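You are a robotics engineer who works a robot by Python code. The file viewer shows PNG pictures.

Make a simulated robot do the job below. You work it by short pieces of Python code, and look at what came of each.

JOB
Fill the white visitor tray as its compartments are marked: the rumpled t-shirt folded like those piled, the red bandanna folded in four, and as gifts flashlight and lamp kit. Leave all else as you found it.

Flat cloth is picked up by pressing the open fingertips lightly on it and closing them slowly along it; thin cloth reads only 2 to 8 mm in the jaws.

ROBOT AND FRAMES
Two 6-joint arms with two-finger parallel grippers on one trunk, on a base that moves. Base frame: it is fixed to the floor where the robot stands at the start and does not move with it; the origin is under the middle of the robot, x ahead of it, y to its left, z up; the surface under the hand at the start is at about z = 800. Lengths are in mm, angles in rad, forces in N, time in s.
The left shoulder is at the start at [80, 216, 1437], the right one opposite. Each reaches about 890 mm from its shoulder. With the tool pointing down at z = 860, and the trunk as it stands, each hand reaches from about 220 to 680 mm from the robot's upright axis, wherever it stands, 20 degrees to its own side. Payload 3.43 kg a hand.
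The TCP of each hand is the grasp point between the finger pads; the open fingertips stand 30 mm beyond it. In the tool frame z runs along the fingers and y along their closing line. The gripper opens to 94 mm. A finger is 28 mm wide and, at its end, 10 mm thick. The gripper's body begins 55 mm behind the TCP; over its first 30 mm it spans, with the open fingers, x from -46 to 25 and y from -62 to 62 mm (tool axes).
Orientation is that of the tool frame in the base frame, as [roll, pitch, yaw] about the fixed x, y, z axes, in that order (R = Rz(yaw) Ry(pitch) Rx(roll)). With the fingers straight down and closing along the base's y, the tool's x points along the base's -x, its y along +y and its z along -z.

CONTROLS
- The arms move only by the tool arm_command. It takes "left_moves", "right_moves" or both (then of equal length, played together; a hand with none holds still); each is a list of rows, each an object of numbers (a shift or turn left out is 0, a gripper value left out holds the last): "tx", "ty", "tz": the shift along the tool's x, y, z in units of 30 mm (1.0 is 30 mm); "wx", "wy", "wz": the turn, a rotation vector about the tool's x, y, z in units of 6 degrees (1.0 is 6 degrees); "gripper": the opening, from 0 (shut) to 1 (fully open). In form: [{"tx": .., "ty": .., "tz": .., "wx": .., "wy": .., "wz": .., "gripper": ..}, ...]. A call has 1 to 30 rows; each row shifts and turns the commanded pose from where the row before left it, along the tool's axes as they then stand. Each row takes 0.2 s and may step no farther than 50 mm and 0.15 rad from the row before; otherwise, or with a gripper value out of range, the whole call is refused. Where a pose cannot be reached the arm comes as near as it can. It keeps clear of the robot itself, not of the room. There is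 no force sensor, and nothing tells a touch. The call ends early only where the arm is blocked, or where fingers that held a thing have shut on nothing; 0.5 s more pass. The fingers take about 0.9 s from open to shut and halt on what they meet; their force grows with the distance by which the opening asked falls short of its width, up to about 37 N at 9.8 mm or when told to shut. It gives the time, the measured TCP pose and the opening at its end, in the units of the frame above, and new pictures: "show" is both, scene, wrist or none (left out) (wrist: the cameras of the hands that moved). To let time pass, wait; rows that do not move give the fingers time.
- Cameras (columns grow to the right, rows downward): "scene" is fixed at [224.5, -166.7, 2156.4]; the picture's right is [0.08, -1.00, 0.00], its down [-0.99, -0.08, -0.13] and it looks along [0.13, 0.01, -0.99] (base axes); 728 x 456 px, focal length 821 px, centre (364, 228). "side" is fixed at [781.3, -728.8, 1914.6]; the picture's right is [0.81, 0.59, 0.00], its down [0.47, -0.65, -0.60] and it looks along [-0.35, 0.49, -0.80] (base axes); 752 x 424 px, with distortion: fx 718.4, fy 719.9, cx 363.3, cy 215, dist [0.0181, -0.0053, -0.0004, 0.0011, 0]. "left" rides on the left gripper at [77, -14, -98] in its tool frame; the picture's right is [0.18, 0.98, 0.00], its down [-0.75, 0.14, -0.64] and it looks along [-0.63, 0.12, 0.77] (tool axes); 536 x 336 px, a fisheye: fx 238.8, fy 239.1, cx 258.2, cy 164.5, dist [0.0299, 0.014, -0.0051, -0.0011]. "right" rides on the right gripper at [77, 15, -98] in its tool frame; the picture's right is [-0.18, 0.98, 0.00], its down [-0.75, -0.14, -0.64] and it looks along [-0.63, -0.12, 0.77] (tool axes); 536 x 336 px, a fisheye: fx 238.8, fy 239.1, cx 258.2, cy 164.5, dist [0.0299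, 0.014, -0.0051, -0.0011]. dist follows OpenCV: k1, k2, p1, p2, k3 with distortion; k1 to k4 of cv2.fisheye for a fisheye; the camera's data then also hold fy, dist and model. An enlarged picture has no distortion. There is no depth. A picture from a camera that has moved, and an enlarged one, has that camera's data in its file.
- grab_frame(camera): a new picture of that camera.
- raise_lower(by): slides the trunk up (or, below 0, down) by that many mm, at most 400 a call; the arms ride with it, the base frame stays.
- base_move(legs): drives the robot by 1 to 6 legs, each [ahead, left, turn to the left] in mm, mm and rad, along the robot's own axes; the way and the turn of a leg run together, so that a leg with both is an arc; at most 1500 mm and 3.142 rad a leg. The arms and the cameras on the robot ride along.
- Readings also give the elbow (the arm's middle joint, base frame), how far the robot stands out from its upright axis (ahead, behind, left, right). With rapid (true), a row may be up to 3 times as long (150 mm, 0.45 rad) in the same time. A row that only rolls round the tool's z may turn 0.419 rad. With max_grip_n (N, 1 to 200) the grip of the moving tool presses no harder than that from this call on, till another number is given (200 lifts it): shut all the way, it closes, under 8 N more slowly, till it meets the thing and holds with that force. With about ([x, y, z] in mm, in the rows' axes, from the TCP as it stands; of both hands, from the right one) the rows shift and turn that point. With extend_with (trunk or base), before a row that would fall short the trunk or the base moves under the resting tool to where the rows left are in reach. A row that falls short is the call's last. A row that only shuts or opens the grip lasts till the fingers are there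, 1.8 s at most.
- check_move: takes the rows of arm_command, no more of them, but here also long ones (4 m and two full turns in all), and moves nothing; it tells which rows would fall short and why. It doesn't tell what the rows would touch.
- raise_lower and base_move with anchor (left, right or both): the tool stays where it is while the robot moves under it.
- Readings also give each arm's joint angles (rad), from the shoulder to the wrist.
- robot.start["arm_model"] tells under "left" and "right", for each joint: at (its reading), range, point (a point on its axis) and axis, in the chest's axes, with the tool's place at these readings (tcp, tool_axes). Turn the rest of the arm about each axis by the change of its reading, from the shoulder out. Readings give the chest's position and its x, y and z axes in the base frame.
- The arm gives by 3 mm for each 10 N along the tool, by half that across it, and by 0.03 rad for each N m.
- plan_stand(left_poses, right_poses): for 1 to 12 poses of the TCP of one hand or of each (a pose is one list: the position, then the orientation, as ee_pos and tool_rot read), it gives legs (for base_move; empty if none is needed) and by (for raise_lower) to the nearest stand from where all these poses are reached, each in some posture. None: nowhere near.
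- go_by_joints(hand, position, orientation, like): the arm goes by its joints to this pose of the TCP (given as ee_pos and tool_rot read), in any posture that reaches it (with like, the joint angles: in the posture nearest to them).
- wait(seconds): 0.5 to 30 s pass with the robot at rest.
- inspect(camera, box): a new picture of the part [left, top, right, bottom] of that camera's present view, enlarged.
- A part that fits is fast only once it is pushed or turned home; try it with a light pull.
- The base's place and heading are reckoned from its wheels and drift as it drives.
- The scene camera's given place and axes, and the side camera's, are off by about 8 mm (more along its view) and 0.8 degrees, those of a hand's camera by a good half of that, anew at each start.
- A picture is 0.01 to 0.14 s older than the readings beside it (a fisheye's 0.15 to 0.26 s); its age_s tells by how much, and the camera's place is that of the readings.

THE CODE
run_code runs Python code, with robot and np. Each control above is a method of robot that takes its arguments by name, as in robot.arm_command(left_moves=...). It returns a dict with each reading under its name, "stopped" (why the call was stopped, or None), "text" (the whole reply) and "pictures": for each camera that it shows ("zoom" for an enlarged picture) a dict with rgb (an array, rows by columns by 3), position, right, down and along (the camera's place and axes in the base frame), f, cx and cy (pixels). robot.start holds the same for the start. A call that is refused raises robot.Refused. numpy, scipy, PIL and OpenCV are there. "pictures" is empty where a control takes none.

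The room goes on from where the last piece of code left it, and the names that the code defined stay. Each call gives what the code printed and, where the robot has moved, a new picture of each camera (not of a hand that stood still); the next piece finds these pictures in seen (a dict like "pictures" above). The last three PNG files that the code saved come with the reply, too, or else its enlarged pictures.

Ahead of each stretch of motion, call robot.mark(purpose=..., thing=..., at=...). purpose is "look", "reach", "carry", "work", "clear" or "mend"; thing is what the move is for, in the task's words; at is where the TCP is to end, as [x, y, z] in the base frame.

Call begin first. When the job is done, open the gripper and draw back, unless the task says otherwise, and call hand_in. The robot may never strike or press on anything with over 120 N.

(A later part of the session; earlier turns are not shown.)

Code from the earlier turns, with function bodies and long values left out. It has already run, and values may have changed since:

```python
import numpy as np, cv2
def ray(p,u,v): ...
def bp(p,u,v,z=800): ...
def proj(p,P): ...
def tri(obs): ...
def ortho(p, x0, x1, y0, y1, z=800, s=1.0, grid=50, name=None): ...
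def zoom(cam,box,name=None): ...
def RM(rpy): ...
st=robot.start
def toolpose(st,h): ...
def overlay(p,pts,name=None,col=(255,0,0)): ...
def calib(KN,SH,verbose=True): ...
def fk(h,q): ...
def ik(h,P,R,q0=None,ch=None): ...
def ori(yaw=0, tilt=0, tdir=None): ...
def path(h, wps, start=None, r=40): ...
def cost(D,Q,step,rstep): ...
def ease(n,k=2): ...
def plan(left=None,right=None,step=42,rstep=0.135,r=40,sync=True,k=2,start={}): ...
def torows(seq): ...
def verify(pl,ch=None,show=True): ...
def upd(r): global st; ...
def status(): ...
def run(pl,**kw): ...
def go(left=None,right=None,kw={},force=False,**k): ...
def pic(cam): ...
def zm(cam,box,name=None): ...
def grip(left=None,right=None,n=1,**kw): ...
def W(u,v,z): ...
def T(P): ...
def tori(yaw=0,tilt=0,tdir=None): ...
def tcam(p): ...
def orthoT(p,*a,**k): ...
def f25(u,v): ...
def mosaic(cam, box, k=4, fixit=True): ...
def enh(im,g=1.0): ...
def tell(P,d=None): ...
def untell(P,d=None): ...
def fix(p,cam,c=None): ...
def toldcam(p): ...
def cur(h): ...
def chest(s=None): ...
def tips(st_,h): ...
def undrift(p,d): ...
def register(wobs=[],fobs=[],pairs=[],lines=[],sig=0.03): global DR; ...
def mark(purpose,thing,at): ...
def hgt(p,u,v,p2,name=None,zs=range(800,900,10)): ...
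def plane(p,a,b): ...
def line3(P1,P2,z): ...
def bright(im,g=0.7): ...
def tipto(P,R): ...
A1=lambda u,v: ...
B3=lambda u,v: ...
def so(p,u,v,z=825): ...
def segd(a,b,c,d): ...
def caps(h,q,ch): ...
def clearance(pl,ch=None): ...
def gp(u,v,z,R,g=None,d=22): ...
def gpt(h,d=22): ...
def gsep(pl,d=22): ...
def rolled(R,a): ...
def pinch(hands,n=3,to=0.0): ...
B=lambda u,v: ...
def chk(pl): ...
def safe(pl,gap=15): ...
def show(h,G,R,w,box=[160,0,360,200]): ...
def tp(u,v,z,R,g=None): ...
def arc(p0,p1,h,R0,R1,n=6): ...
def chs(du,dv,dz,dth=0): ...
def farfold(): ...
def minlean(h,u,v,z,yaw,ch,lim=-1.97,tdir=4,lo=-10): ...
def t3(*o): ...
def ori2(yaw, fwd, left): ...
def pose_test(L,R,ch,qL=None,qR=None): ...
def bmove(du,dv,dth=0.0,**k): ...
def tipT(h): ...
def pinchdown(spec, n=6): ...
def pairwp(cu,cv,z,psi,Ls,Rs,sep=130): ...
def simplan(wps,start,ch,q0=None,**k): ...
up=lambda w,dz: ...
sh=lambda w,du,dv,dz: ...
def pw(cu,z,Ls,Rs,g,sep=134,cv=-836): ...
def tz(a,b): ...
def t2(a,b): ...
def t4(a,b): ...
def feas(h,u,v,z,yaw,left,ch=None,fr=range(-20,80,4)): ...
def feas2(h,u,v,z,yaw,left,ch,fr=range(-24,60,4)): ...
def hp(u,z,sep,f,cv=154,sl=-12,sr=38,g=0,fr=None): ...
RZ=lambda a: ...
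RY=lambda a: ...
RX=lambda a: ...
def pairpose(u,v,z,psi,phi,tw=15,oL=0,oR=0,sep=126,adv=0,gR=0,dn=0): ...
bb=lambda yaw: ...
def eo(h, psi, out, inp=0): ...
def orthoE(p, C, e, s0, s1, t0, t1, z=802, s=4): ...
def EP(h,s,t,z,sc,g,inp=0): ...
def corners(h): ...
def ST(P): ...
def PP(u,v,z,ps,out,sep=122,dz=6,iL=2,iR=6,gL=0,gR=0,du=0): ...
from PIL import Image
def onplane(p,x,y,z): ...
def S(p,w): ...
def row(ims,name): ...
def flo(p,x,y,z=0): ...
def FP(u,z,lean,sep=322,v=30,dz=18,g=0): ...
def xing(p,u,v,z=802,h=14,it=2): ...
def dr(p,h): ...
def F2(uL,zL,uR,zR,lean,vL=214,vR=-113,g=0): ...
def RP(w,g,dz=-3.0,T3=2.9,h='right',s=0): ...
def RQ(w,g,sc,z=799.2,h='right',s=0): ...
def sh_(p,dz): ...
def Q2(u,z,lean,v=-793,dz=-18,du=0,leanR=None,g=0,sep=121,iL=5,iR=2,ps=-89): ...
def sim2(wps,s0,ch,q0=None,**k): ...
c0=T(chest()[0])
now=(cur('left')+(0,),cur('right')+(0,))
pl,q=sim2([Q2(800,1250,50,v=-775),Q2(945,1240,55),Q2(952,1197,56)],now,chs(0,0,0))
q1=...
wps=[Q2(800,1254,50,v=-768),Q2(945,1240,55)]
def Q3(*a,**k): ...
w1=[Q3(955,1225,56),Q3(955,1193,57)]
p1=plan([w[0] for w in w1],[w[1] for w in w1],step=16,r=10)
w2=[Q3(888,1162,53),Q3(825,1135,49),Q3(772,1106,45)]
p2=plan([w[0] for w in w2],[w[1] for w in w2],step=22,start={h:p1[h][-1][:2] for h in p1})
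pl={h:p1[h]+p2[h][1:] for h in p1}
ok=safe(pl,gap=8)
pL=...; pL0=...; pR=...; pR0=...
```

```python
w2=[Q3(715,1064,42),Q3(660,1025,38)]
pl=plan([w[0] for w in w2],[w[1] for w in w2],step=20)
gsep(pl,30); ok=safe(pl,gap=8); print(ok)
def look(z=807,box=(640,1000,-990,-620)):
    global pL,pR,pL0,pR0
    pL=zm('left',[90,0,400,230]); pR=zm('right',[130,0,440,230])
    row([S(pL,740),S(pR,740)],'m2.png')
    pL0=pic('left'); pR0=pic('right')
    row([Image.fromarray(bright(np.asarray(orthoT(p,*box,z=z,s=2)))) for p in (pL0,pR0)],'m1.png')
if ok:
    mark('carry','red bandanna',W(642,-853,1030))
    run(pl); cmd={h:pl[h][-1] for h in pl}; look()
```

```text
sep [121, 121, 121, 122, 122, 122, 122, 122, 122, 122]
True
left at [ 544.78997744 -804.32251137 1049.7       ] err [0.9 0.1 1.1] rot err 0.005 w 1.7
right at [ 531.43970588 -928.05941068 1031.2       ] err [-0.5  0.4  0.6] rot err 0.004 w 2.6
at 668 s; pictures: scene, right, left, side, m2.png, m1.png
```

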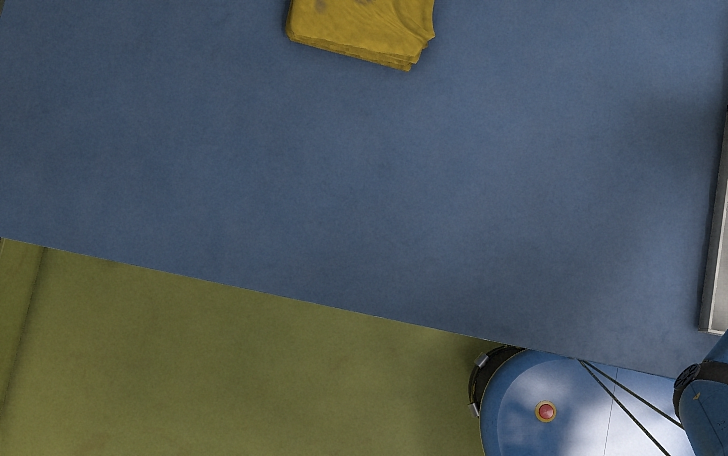

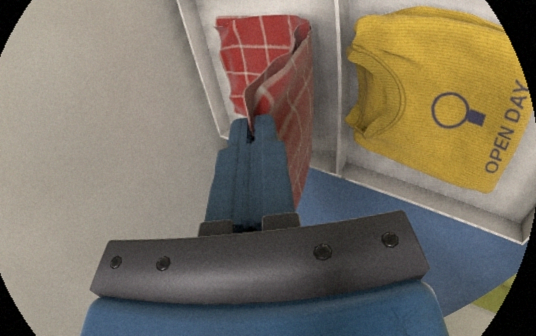

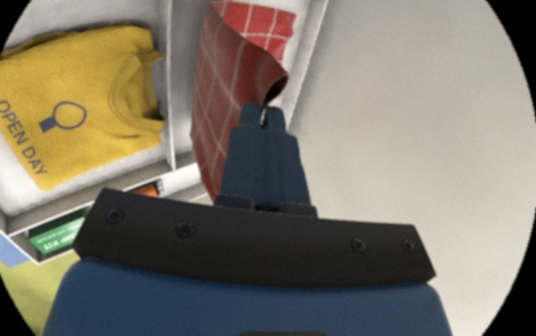

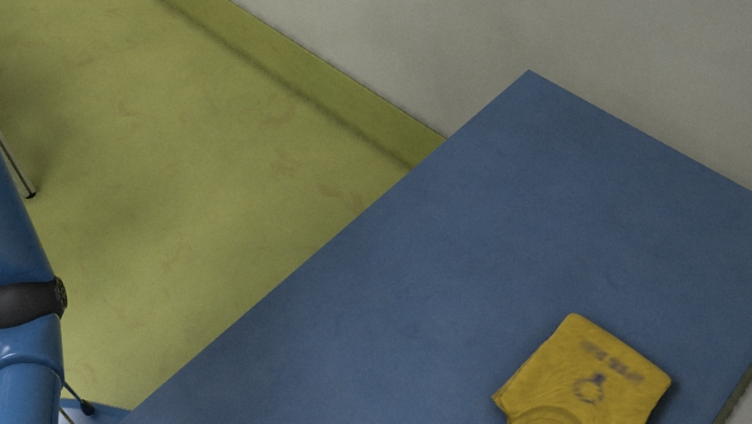

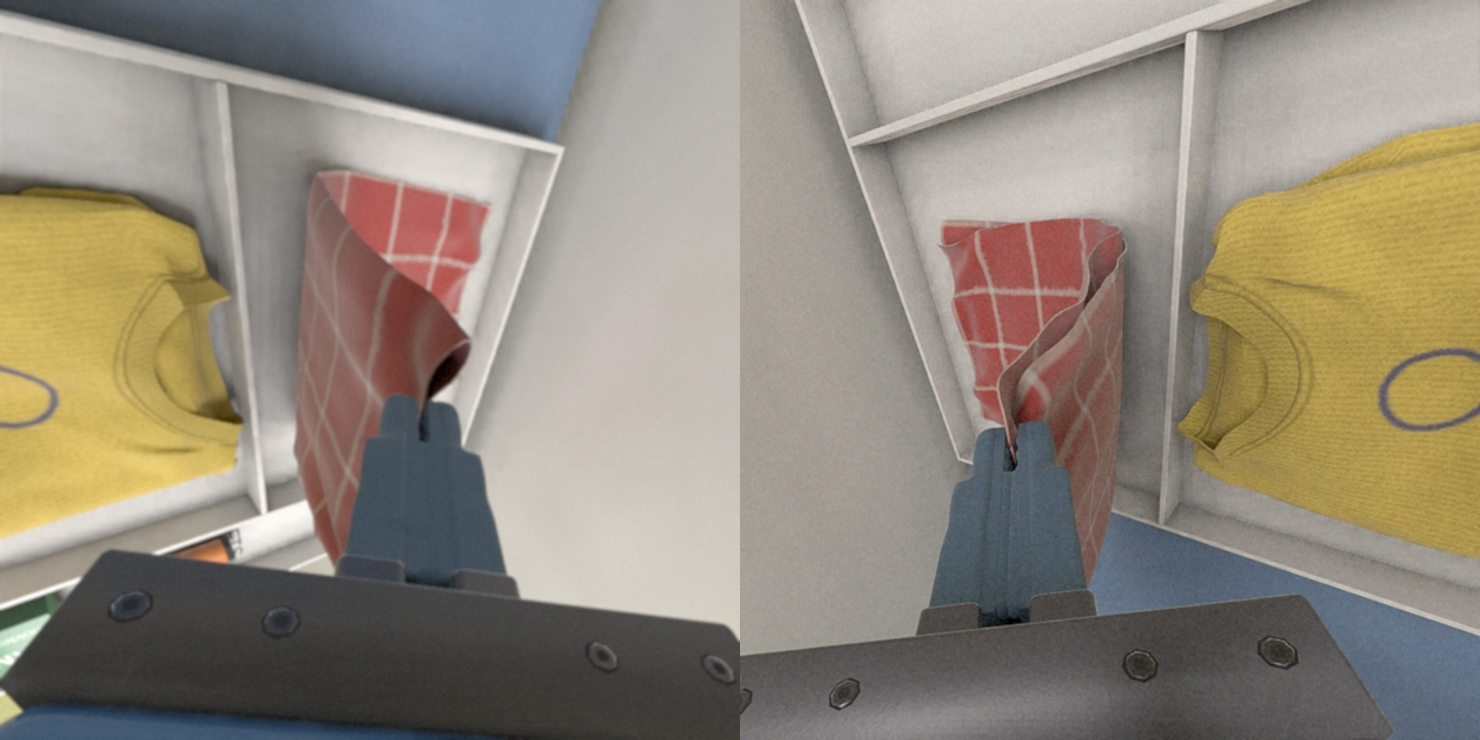

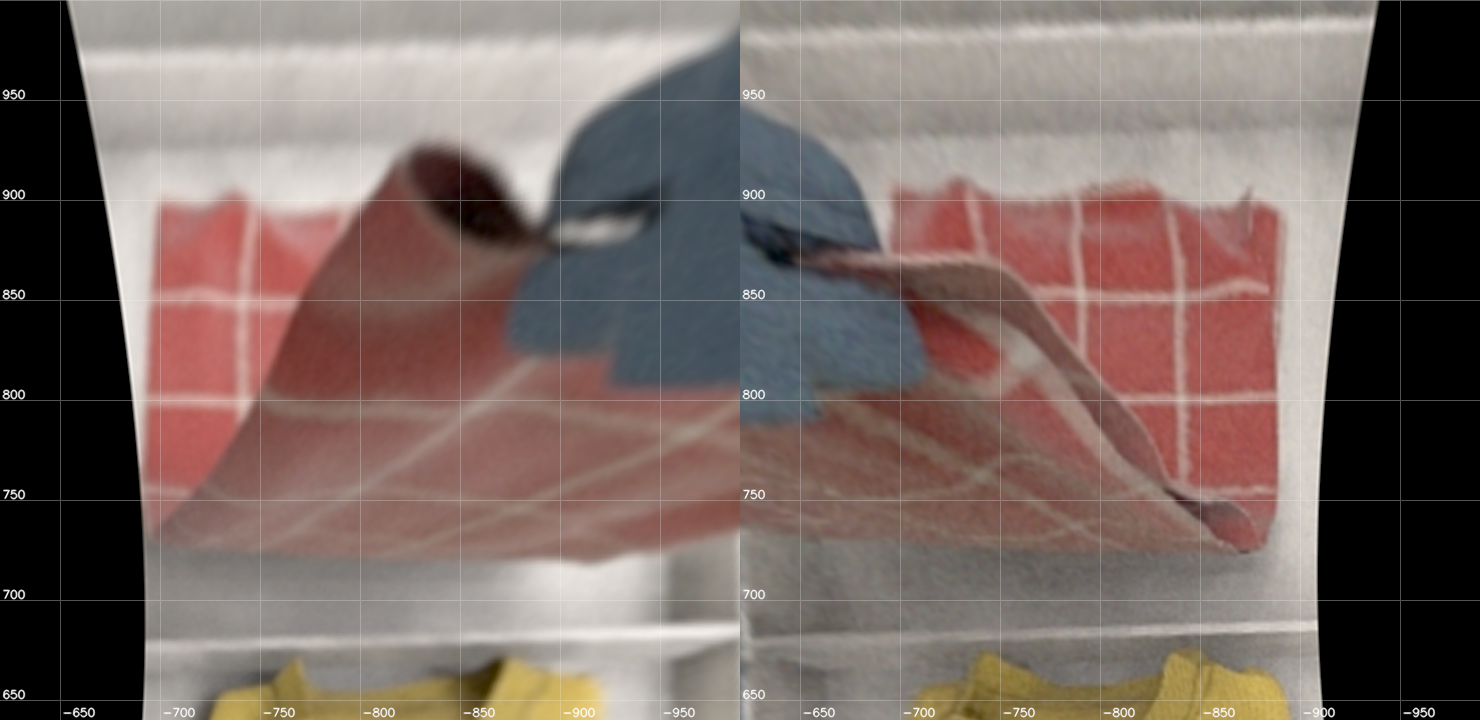

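```python
mark('work','red bandanna',W(835,-853,885))
w2=[Q3(706,997,38,v=-795),Q3(765,944,35,v=-796,du=-5,dz=-14,leanR=32)]
pl=plan([w[0] for w in w2],[w[1] for w in w2],step=24)
gsep(pl,30); ok=safe(pl,gap=8); print(ok)
if ok:
    run(pl); cmd={h:pl[h][-1] for h in pl}
    upd(robot.raise_lower(by=-275,anchor='both')); print(st['stopped'],tipT('left'),tipT('right'),chest()[0],st['left_gripper_width'],st['right_gripper_width'],st['left_elbow'],st['right_elbow'])
    w2=[Q3(815,898,34,v=-796,du=-10,dz=-10,leanR=27),Q3(856,862,33,v=-796,du=-14,dz=-6,leanR=22)]
    pl=plan([w[0] for w in w2],[w[1] for w in w2],step=22)
    gsep(pl,30); ok=safe(pl,gap=8); print(ok)
    if ok: run(pl); cmd={h:pl[h][-1] for h in pl}
    look()
```

```text
sep [122, 122, 122, 122, 122, 122, 121, 121, 121]
True
left at [ 648.93568155 -820.66026868  968.2       ] err [ 0.  -0.1 -0.3] rot err 0.006 w 1.7
right at [ 633.1615933  -944.60956533  955.1       ] err [-0.2 -0.3 -0.3] rot err 0.004 w 2.6
None [ 763.3 -736.5  944.1] [ 762.4 -857.3  930.4] [ -21.19094525 -724.12372613 1227.1       ] 1.7 2.6 [338.0, -631.0, 969.0] [324.0, -926.0, 945.0]
sep [121, 121, 121, 121, 121, 121, 121, 121, 121]
True
left at [ 740.36267663 -831.59391273  886.4       ] err [ 0.3  0.4 -0.7] rot err 0.006 w 1.7
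right at [ 718.42284797 -954.86229439  882.7       ] err [-0.9  0.4 -1.1] rot err 0.002 w 2.6
at 677 s; pictures: scene, right, left, side, m2.png, m1.png
```

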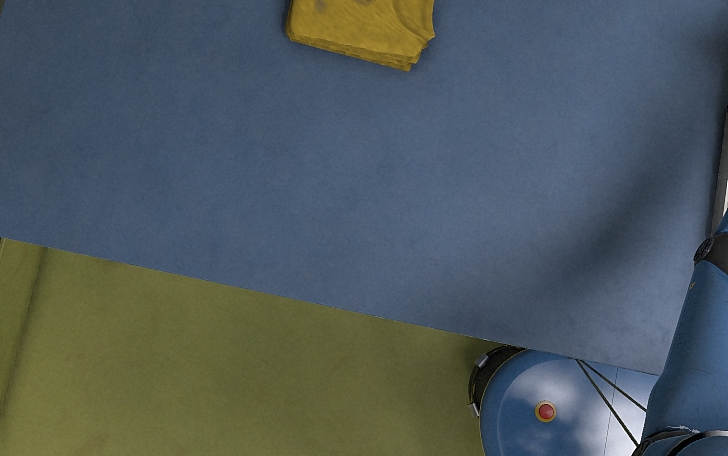

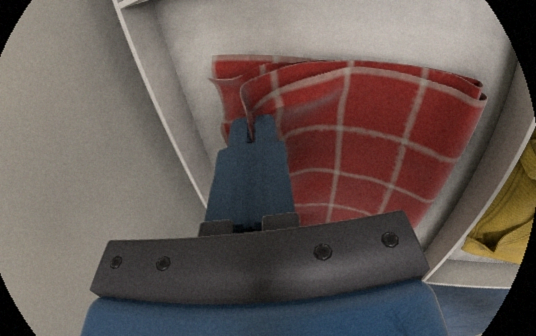

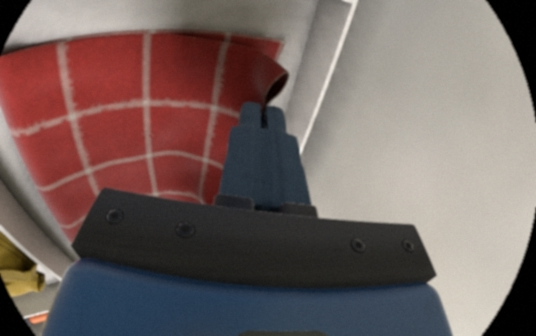

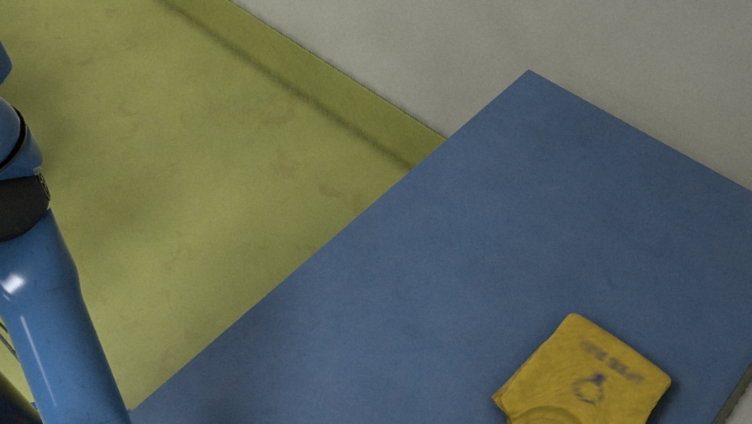

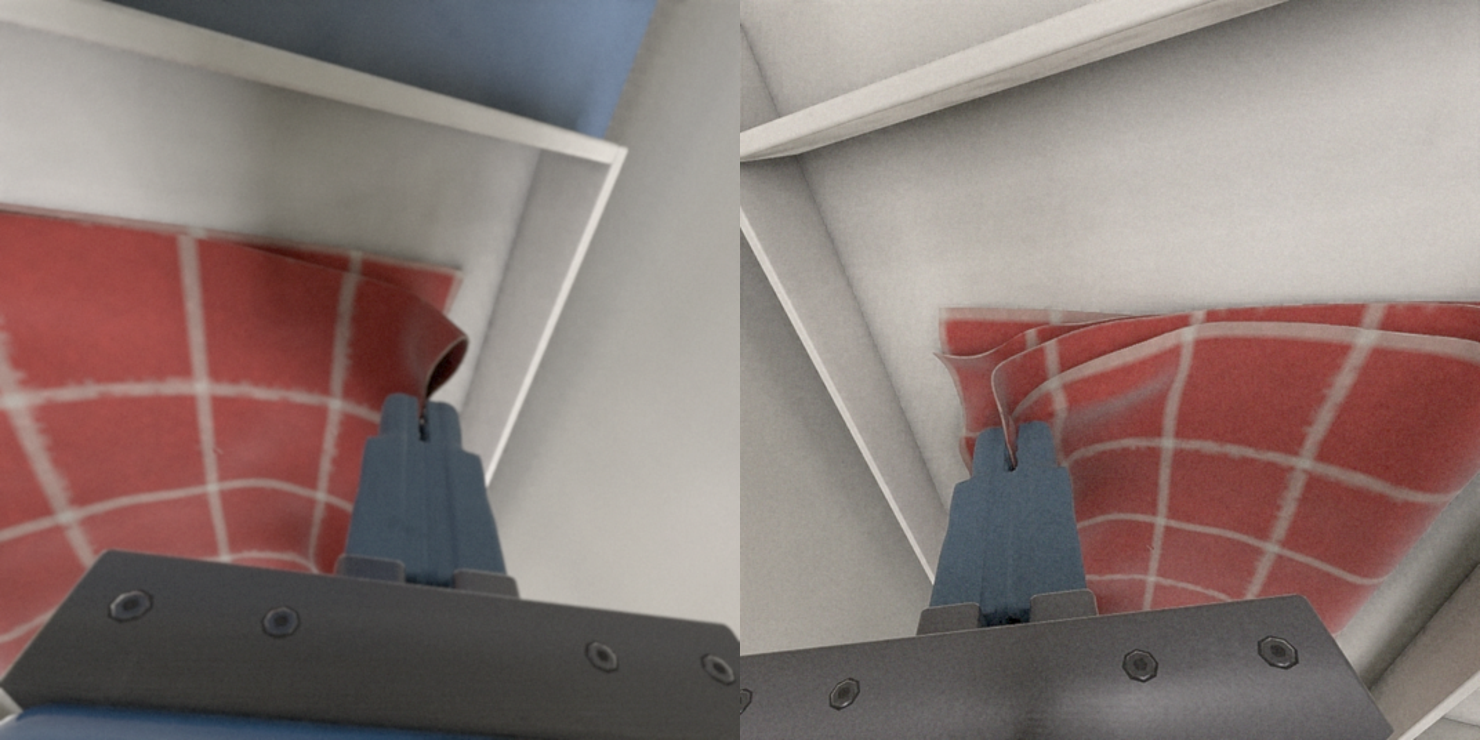

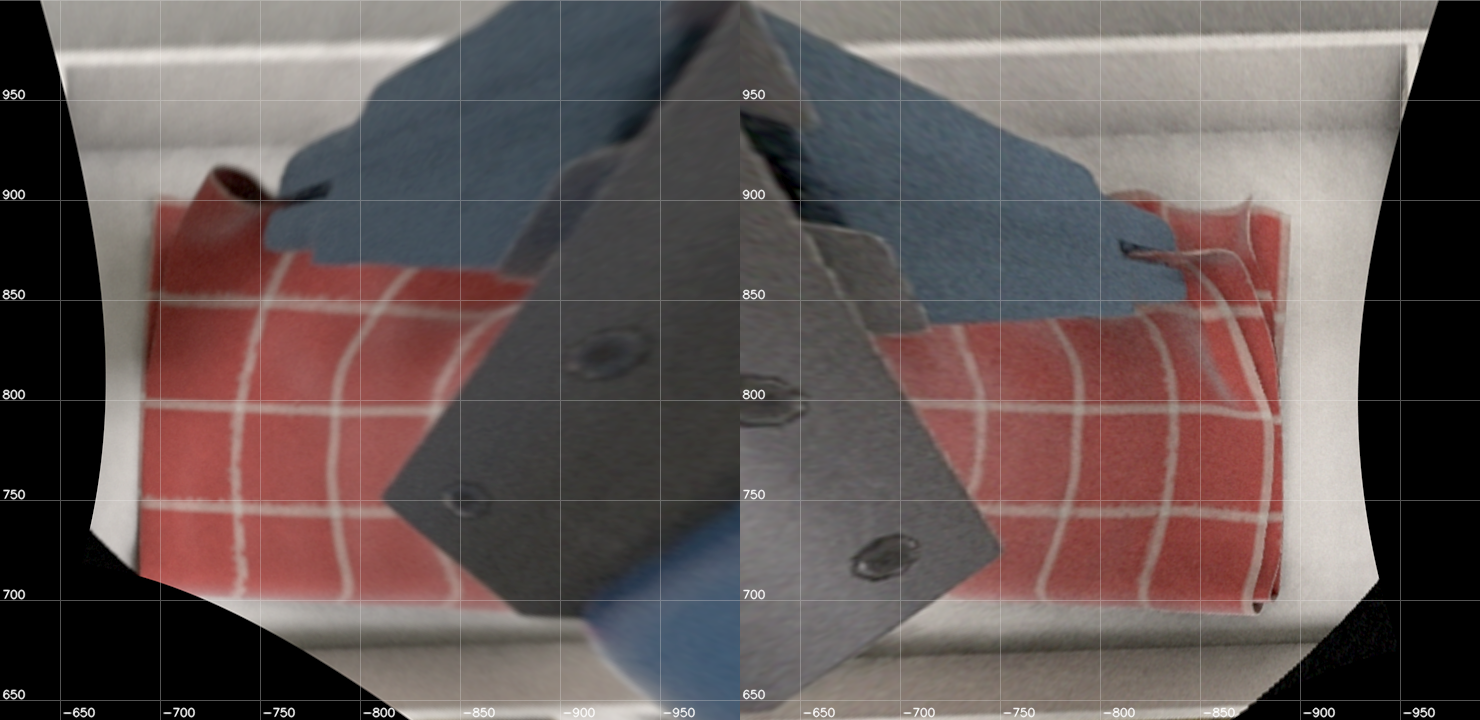

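```python
w2=[Q3(882,838,33,v=-797.5,du=-17,dz=-3,leanR=19),Q3(892,822,33,v=-798,du=-19,dz=-2,leanR=18)]
p1=plan([w[0] for w in w2],[w[1] for w in w2],step=15)
eu=W(1,0,0)-W(0,0,0); ez=np.array([0,0,1.])
seq={}
for h,g in(('left',0.16),('right',0.25)):
    t,R,_=p1[h][-1]; y=R[:,1]*np.sign(R[:,1]@eu); o=y*(94*g-2)/2
    seq[h]=[(t+o*0.15,R,g),(t+o*0.7+ez*1,R,g),(t+o+ez*2,R,g)]
p2=plan(left=[(seq['left'][-1][0]+ez*14+eu*1,seq['left'][-1][1],.16),Q3(875,890,33,v=-798,sep=135,g=.2)[0],Q3(800,945,30,v=-798,sep=150,g=.3)[0]],
        right=[(seq['right'][-1][0]+ez*14+eu*8,seq['right'][-1][1],.25),Q3(885,890,33,v=-798,sep=135,dz=0,leanR=24,g=.25)[1],Q3(800,945,30,v=-798,sep=150,dz=0,g=.3)[1]],step=22,r=8,start={h:seq[h][-1][:2] for h in seq})
pl={h:p1[h]+seq[h]+[(x[0],x[1],max(x[2],seq[h][-1][2])) for x in p2[h][1:]] for h in p1}
ok=safe(pl,gap=8); print(ok,len(pl['left'])); clearance(pl)
print([T(x[0]+30*x[1][:,2]).round().tolist() for x in pl['right']])
if ok:
    n1=len(p1['left'])
    mark('work','red bandanna',W(865,-858,848)); run({h:pl[h][:n1] for h in pl})
    pLa=pic('left'); pRa=pic('right')
    mark('clear','red bandanna',W(787,-873,970)); run({h:pl[h][n1-1:] for h in pl}); cmd={h:pl[h][-1] for h in pl}
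    look(z=815)
    row([S(pLa,740),S(pRa,740)],'m3.png')
```

```text
left rows 19 maxerr 4.7 bad [7, 8, 9, 10] qmin [-0.38  0.8   0.    0.22 -0.16 -1.64 -1.24] qmax [-0.35  1.18  0.    1.35 -0.11 -0.8  -1.15] dq 0.3 elbow end [ 335. -652. 1003.]
right rows 19 maxerr 3.9 bad [9, 10] qmin [-0.1   0.71  0.    0.22  0.   -1.73 -1.52] qmax [-0.08  1.23  0.    1.54  0.01 -1.1  -1.5 ] dq 0.38 elbow end [ 300. -955.  977.]
CHECK: left hand would fall short: row 8 (row 8: the arm is stretched; short by 5.0 mm and 0.0 rad; another posture of the arm reaches the last pose; with extend_with the robot looks for a place from which the rows are in reach)
right hand would fall short: row 10 (row 10: the arm is stretched; short by 8.0 mm and 0.0 rad; another posture of the arm reaches the last pose; with extend_with the robot looks for a place from which the rows are in reach)
False 20
arm gap [42, 42, 42, 43, 43, 43, 45, 45, 46, 46, 46, 47, 52, 58, 61, 63, 65, 68, 70, 71] lowest body z 858
[[843.0, -857.0, 855.0], [846.0, -857.0, 852.0], [852.0, -857.0, 847.0], [861.0, -858.0, 839.0], [869.0, -859.0, 831.0], [873.0, -859.0, 824.0], [875.0, -859.0, 820.0], [876.0, -859.0, 820.0], [882.0, -859.0, 823.0], [885.0, -859.0, 825.0], [889.0, -859.0, 832.0], [892.0, -860.0, 845.0], [890.0, -862.0, 865.0], [887.0, -865.0, 885.0], [873.0, -867.0, 899.0], [855.0, -868.0, 910.0], [838.0, -870.0, 922.0], [820.0, -871.0, 933.0], [808.0, -872.0, 941.0], [802.0, -873.0, 945.0]]
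at 677 s; pictures: scene, side
```

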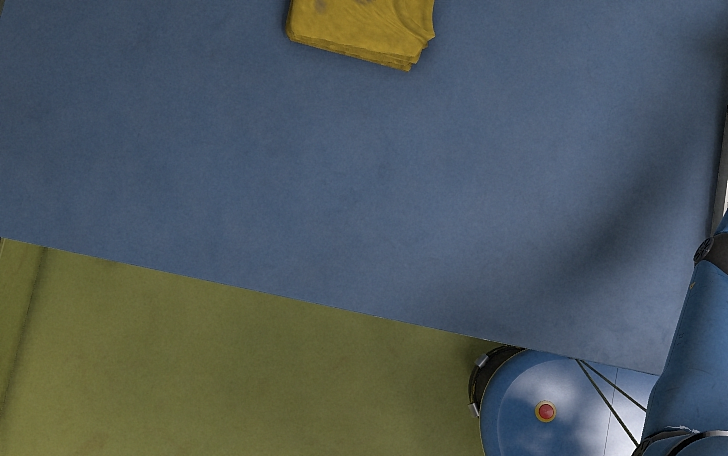

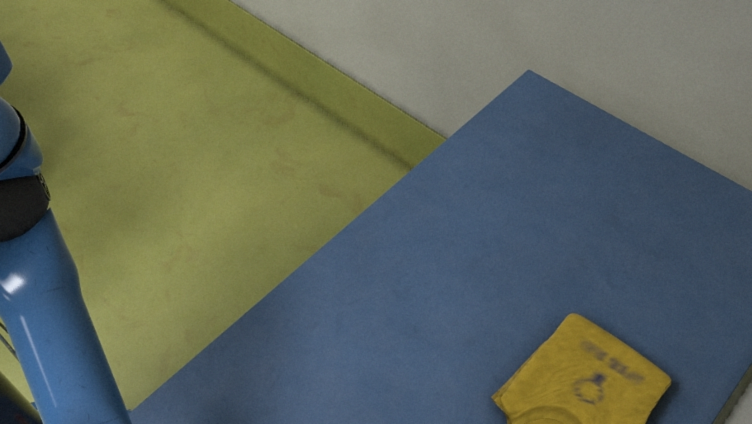

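```python
w2=[Q3(882,839,36,v=-797.5,du=-17,dz=-3,leanR=22),Q3(892,823,38,v=-798,du=-19,dz=-2.5,leanR=22.5)]
p1=plan([w[0] for w in w2],[w[1] for w in w2],step=15)
seq={}
for h,g in(('left',0.16),('right',0.25)):
    t,R,_=p1[h][-1]; y=R[:,1]*np.sign(R[:,1]@eu); o=y*(94*g-2)/2
    seq[h]=[(t+o*0.15,R,g),(t+o*0.7+ez*1,R,g),(t+o+ez*2,R,g)]
p2=plan(left=[(seq['left'][-1][0]+ez*14+eu*1,seq['left'][-1][1],.16),Q3(880,895,38,v=-798,sep=135,g=.2)[0],Q3(810,985,36,v=-798,sep=150,g=.4)[0]],
        right=[(seq['right'][-1][0]+ez*14+eu*8,seq['right'][-1][1],.25),Q3(886,895,33,v=-798,sep=135,dz=0,leanR=27,g=.25)[1],Q3(810,985,36,v=-798,sep=150,dz=0,g=.4)[1]],step=24,r=8,start={h:seq[h][-1][:2] for h in seq})
pl={h:p1[h]+seq[h]+[(x[0],x[1],max(x[2],seq[h][-1][2])) for x in p2[h][1:]] for h in p1}
ok=safe(pl,gap=8); print(ok,len(pl['left'])); clearance(pl); verify(pl)
if ok:
    n1=len(p1['left'])
    mark('work','red bandanna',W(863,-858,848)); run({h:pl[h][:n1] for h in pl})
    pLa=pic('left'); pRa=pic('right')
    mark('clear','red bandanna',W(794,-873,1009)); run({h:pl[h][n1-1:] for h in pl}); cmd={h:pl[h][-1] for h in pl}
    look(z=815)
    row([S(pLa,740),S(pRa,740)],'m3.png')
```

```text
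True 20
arm gap [42, 42, 42, 43, 43, 44, 44, 44, 44, 44, 45, 48, 54, 59, 61, 63, 66, 68, 70, 71] lowest body z 851
left rows 19 maxerr 0.0 bad [] qmin [-0.39  0.82  0.    0.49 -0.19 -1.62 -1.26] qmax [-0.36  1.02  0.    1.42 -0.13 -0.86 -1.15] dq 0.17 elbow end [ 337. -656. 1007.]
right rows 19 maxerr 0.0 bad [] qmin [-0.1   0.73  0.    0.57 -0.   -1.71 -1.52] qmax [-0.08  1.04  0.    1.6   0.01 -1.21 -1.5 ] dq 0.18 elbow end [ 304. -955.  982.]
left at [ 772.34639052 -838.1978544   846.3       ] err [-1.1  0.  -0.3] rot err 0.006 w 1.7
right at [ 749.63227752 -961.1050107   848.1       ] err [ 0.1  0.1 -0.1] rot err 0.007 w 2.6
left at [ 692.84397377 -813.24799005 1008.7       ] err [-1.4  0.4 -0.5] rot err 0.011 w 38.0
right at [ 679.79348455 -967.90155364 1008.8       ] err [ 0.2 -1.3 -0.5] rot err 0.010 w 37.6
at 682 s; pictures: scene, right, left, side, m2.png, m1.png, m3.png
```

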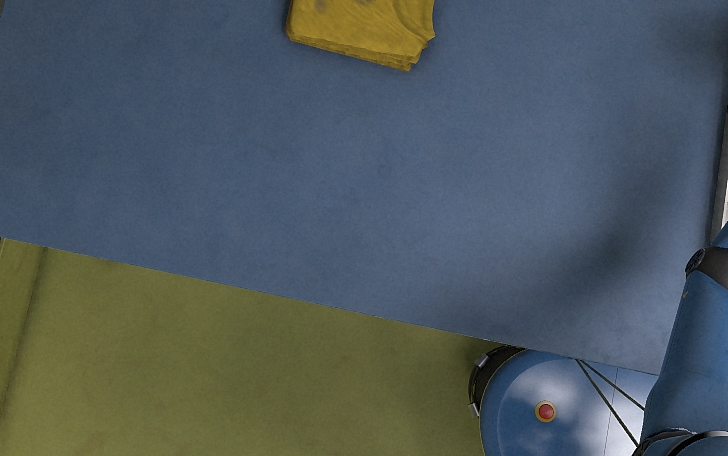

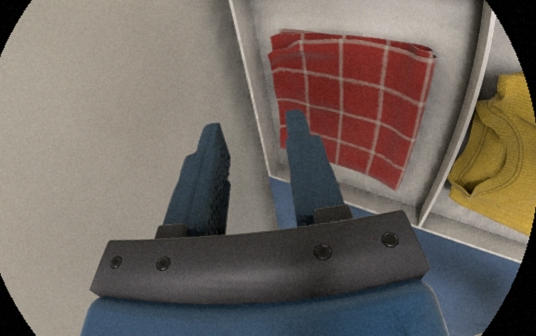

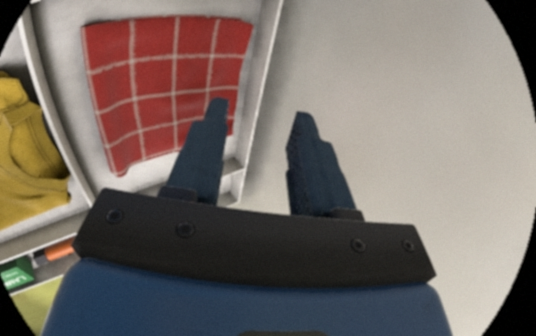

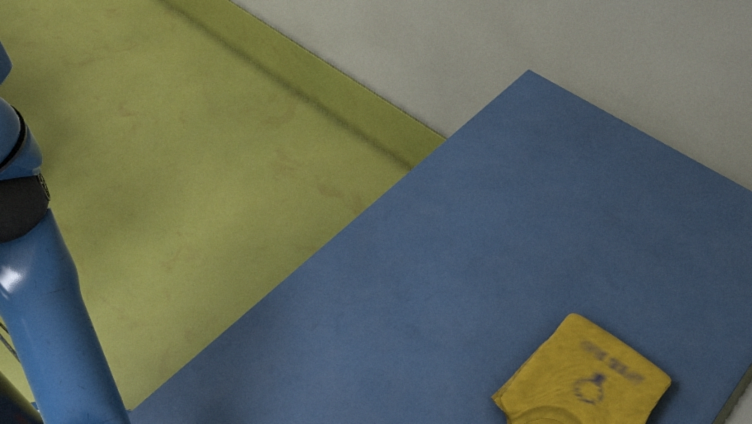

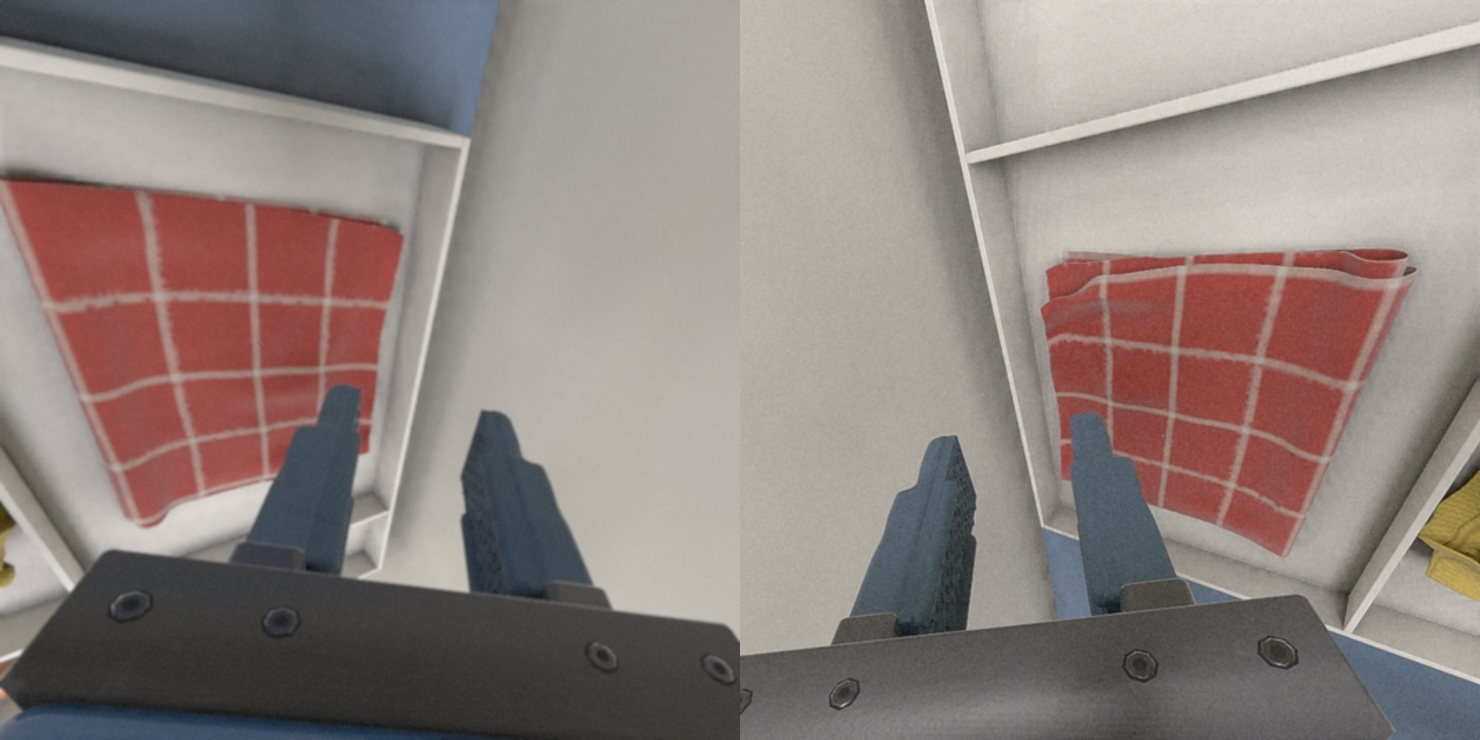

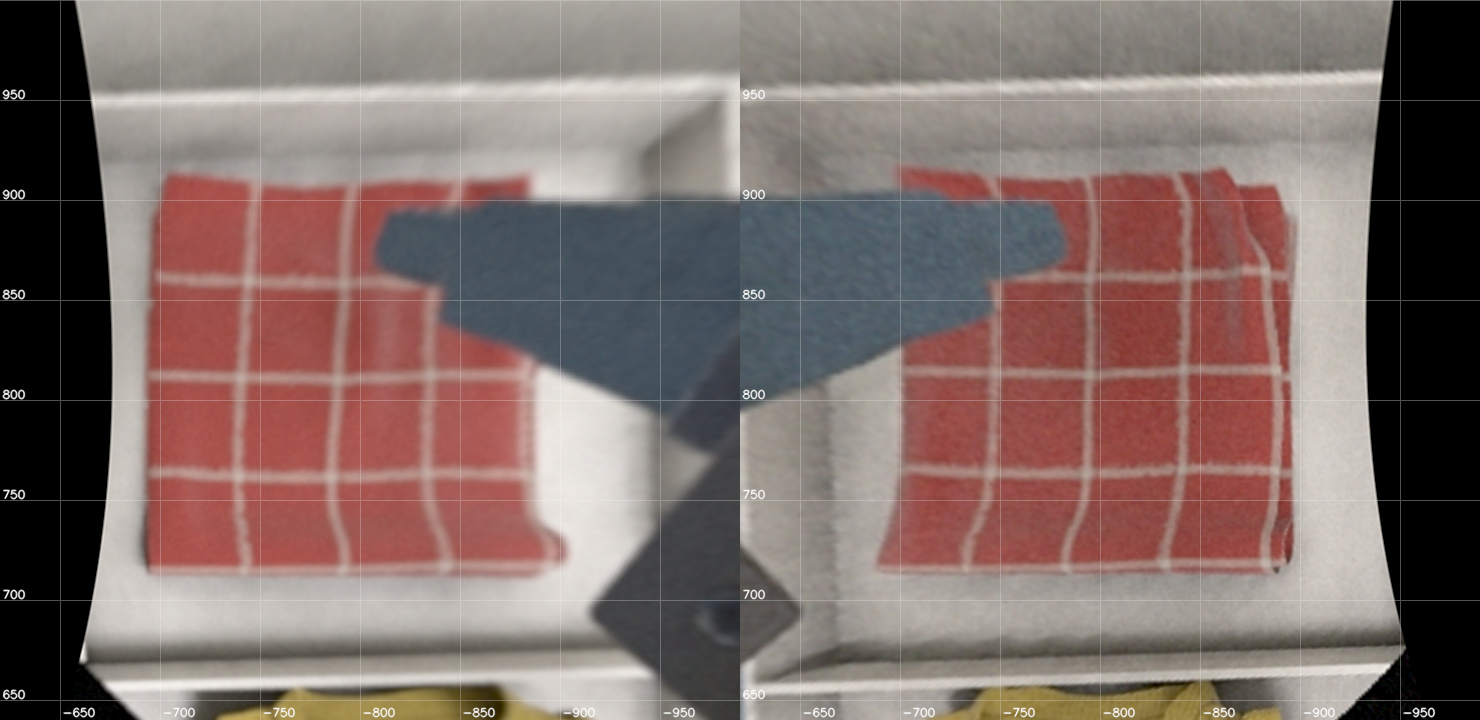

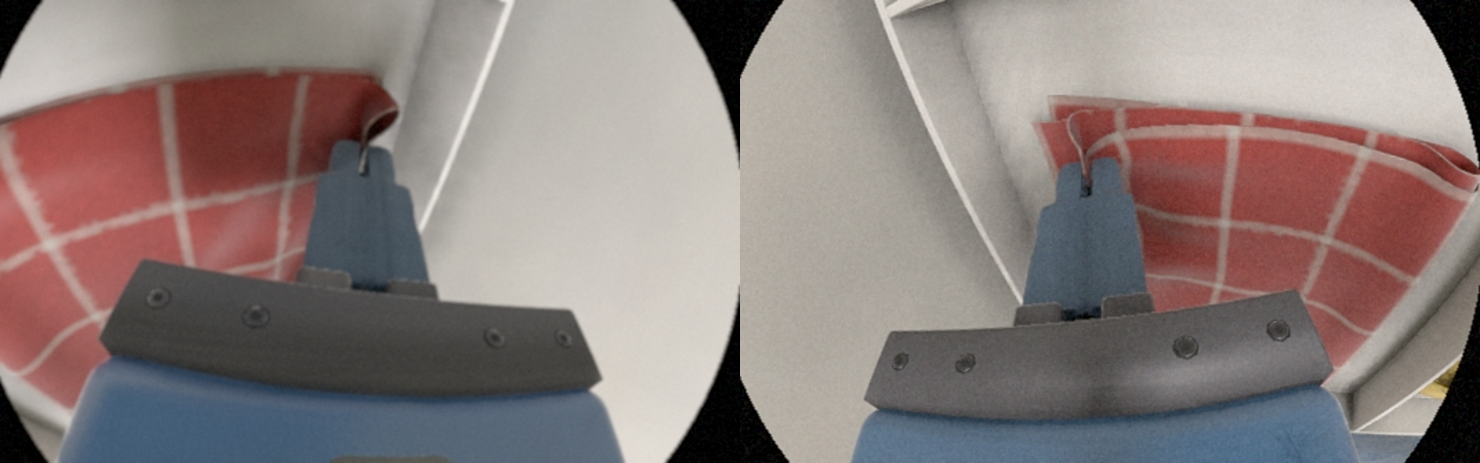

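```python
pRz=zm('right',[255,15,450,200]); pLz=zm('left',[70,5,265,190])
row([S(pLz,750),S(pRz,750)],'m2.png')
for name,(u,v) in dict(c1=(812,-790),c2=(763,-789),c3=(861,-745),c4=(763,-742),c5=(813,-838),c6=(763,-838)).items():
    a=xing(pLz,u,v,z=815,h=18); b=xing(pRz,u,v,z=815,h=18)
    print(name,t3((pLz,*proj(pLz,W(*a,815))),(pRz,*proj(pRz,W(*b,815)))))
print('spine',t3((pLz,*proj(pLz,W(716,-792,815))),(pRz,*proj(pRz,W(717,-783,815)))))
print('far edge',t3((pLz,*proj(pLz,W(907,-795,815))),(pRz,*proj(pRz,W(910,-795,815)))))
```

```text
c1 (array([ 813.1, -791.8,  811.3]), array([0.6, 0.6]))
c2 (array([ 763. , -789.5,  809.9]), array([0.4, 0.4]))
c3 (array([ 863.5, -740.5,  832.5]), array([11.4, 11.4]))
c4 (array([ 763.2, -741.1,  811. ]), array([0.4, 0.4]))
c5 (array([ 815.3, -839.2,  810.1]), array([0.6, 0.6]))
c6 (array([ 764.9, -838. ,  810.4]), array([0.5, 0.5]))
spine (array([ 716.8, -787.8,  822. ]), array([0.6, 0.6]))
far edge (array([ 908.6, -795.4,  814.9]), array([1.2, 1.2]))
at 682 s; pictures: m2.png
```

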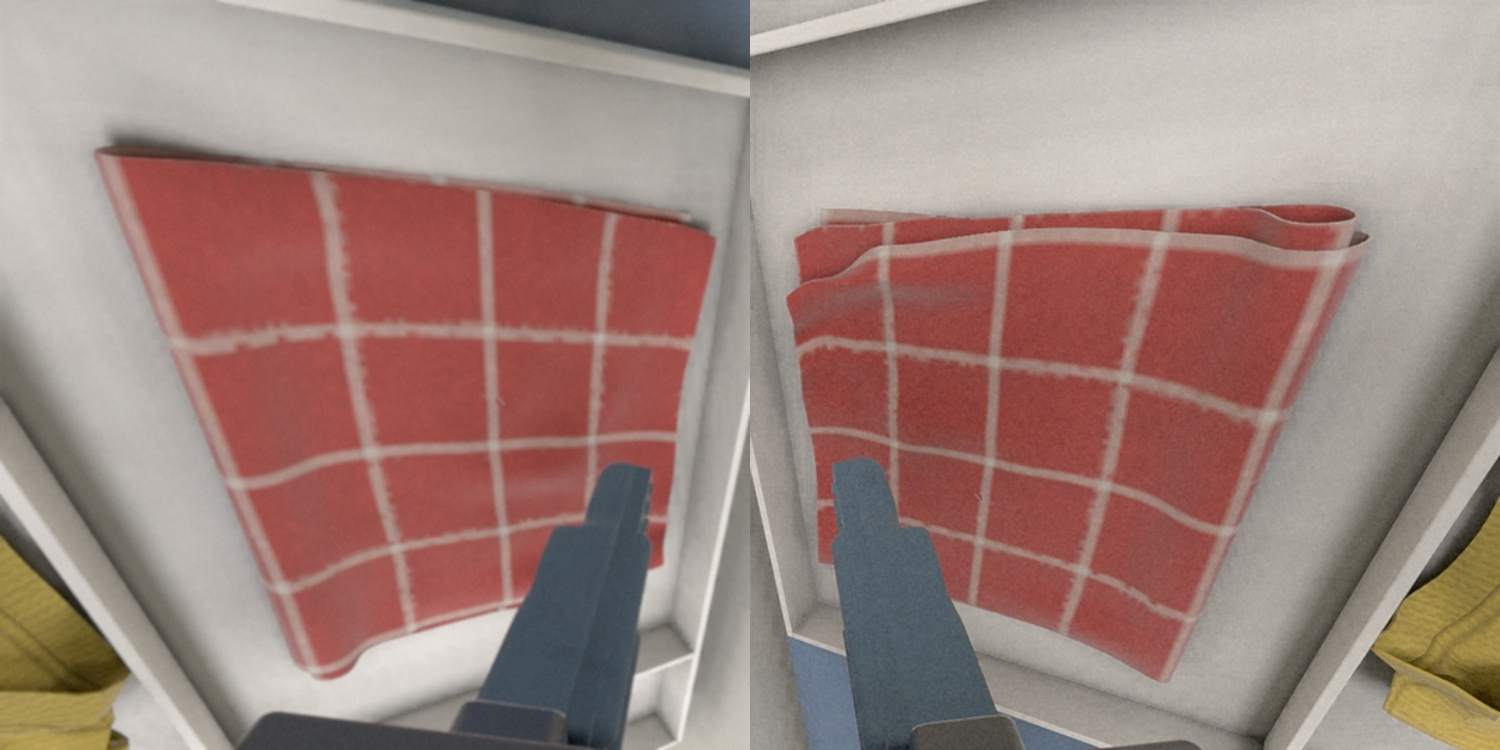

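```python
mark('clear','white visitor tray',W(545,-880,1170))
upd(robot.raise_lower(by=220))
w=Q3(560,1145,32,v=-790,sep=180,dz=0,g=1.0)
pl=plan([w[0]],[w[1]])
if safe(pl,gap=8): run(pl)
pL0=pic('left'); pR0=pic('right')
pLz=zm('left',[40,0,300,240]); pRz=zm('right',[230,0,490,240])
row([S(pLz,750),S(pRz,750)],'m2.png')
row([Image.fromarray(bright(np.asarray(orthoT(p,320,980,-1120,-600,z=825,s=1.4)))) for p in (pLz,pRz)],'m1.png')
ps=pic('side'); Image.fromarray(bright(np.asarray(orthoT(ps,620,980,-260,160,z=830,s=1.6)))).save('m3.png')
```

```text
left rows 9 maxerr 0.0 bad [] qmin [-0.57  0.25  0.    1.43 -0.24 -2.   -1.26] qmax [-0.38  0.81  0.    2.28 -0.15 -1.61 -1.17] dq 0.14 elbow end [ 180. -598. 1104.]
right rows 9 maxerr 3.1 bad [9] qmin [-0.14  0.14  0.    1.59 -0.03 -2.01 -1.52] qmax [-0.07  0.74  0.    2.44  0.01 -1.71 -1.48] dq 0.14 elbow end [ 122. -945. 1092.]
at 685 s; pictures: scene, right, left, side, m2.png, m1.png, m3.png
```

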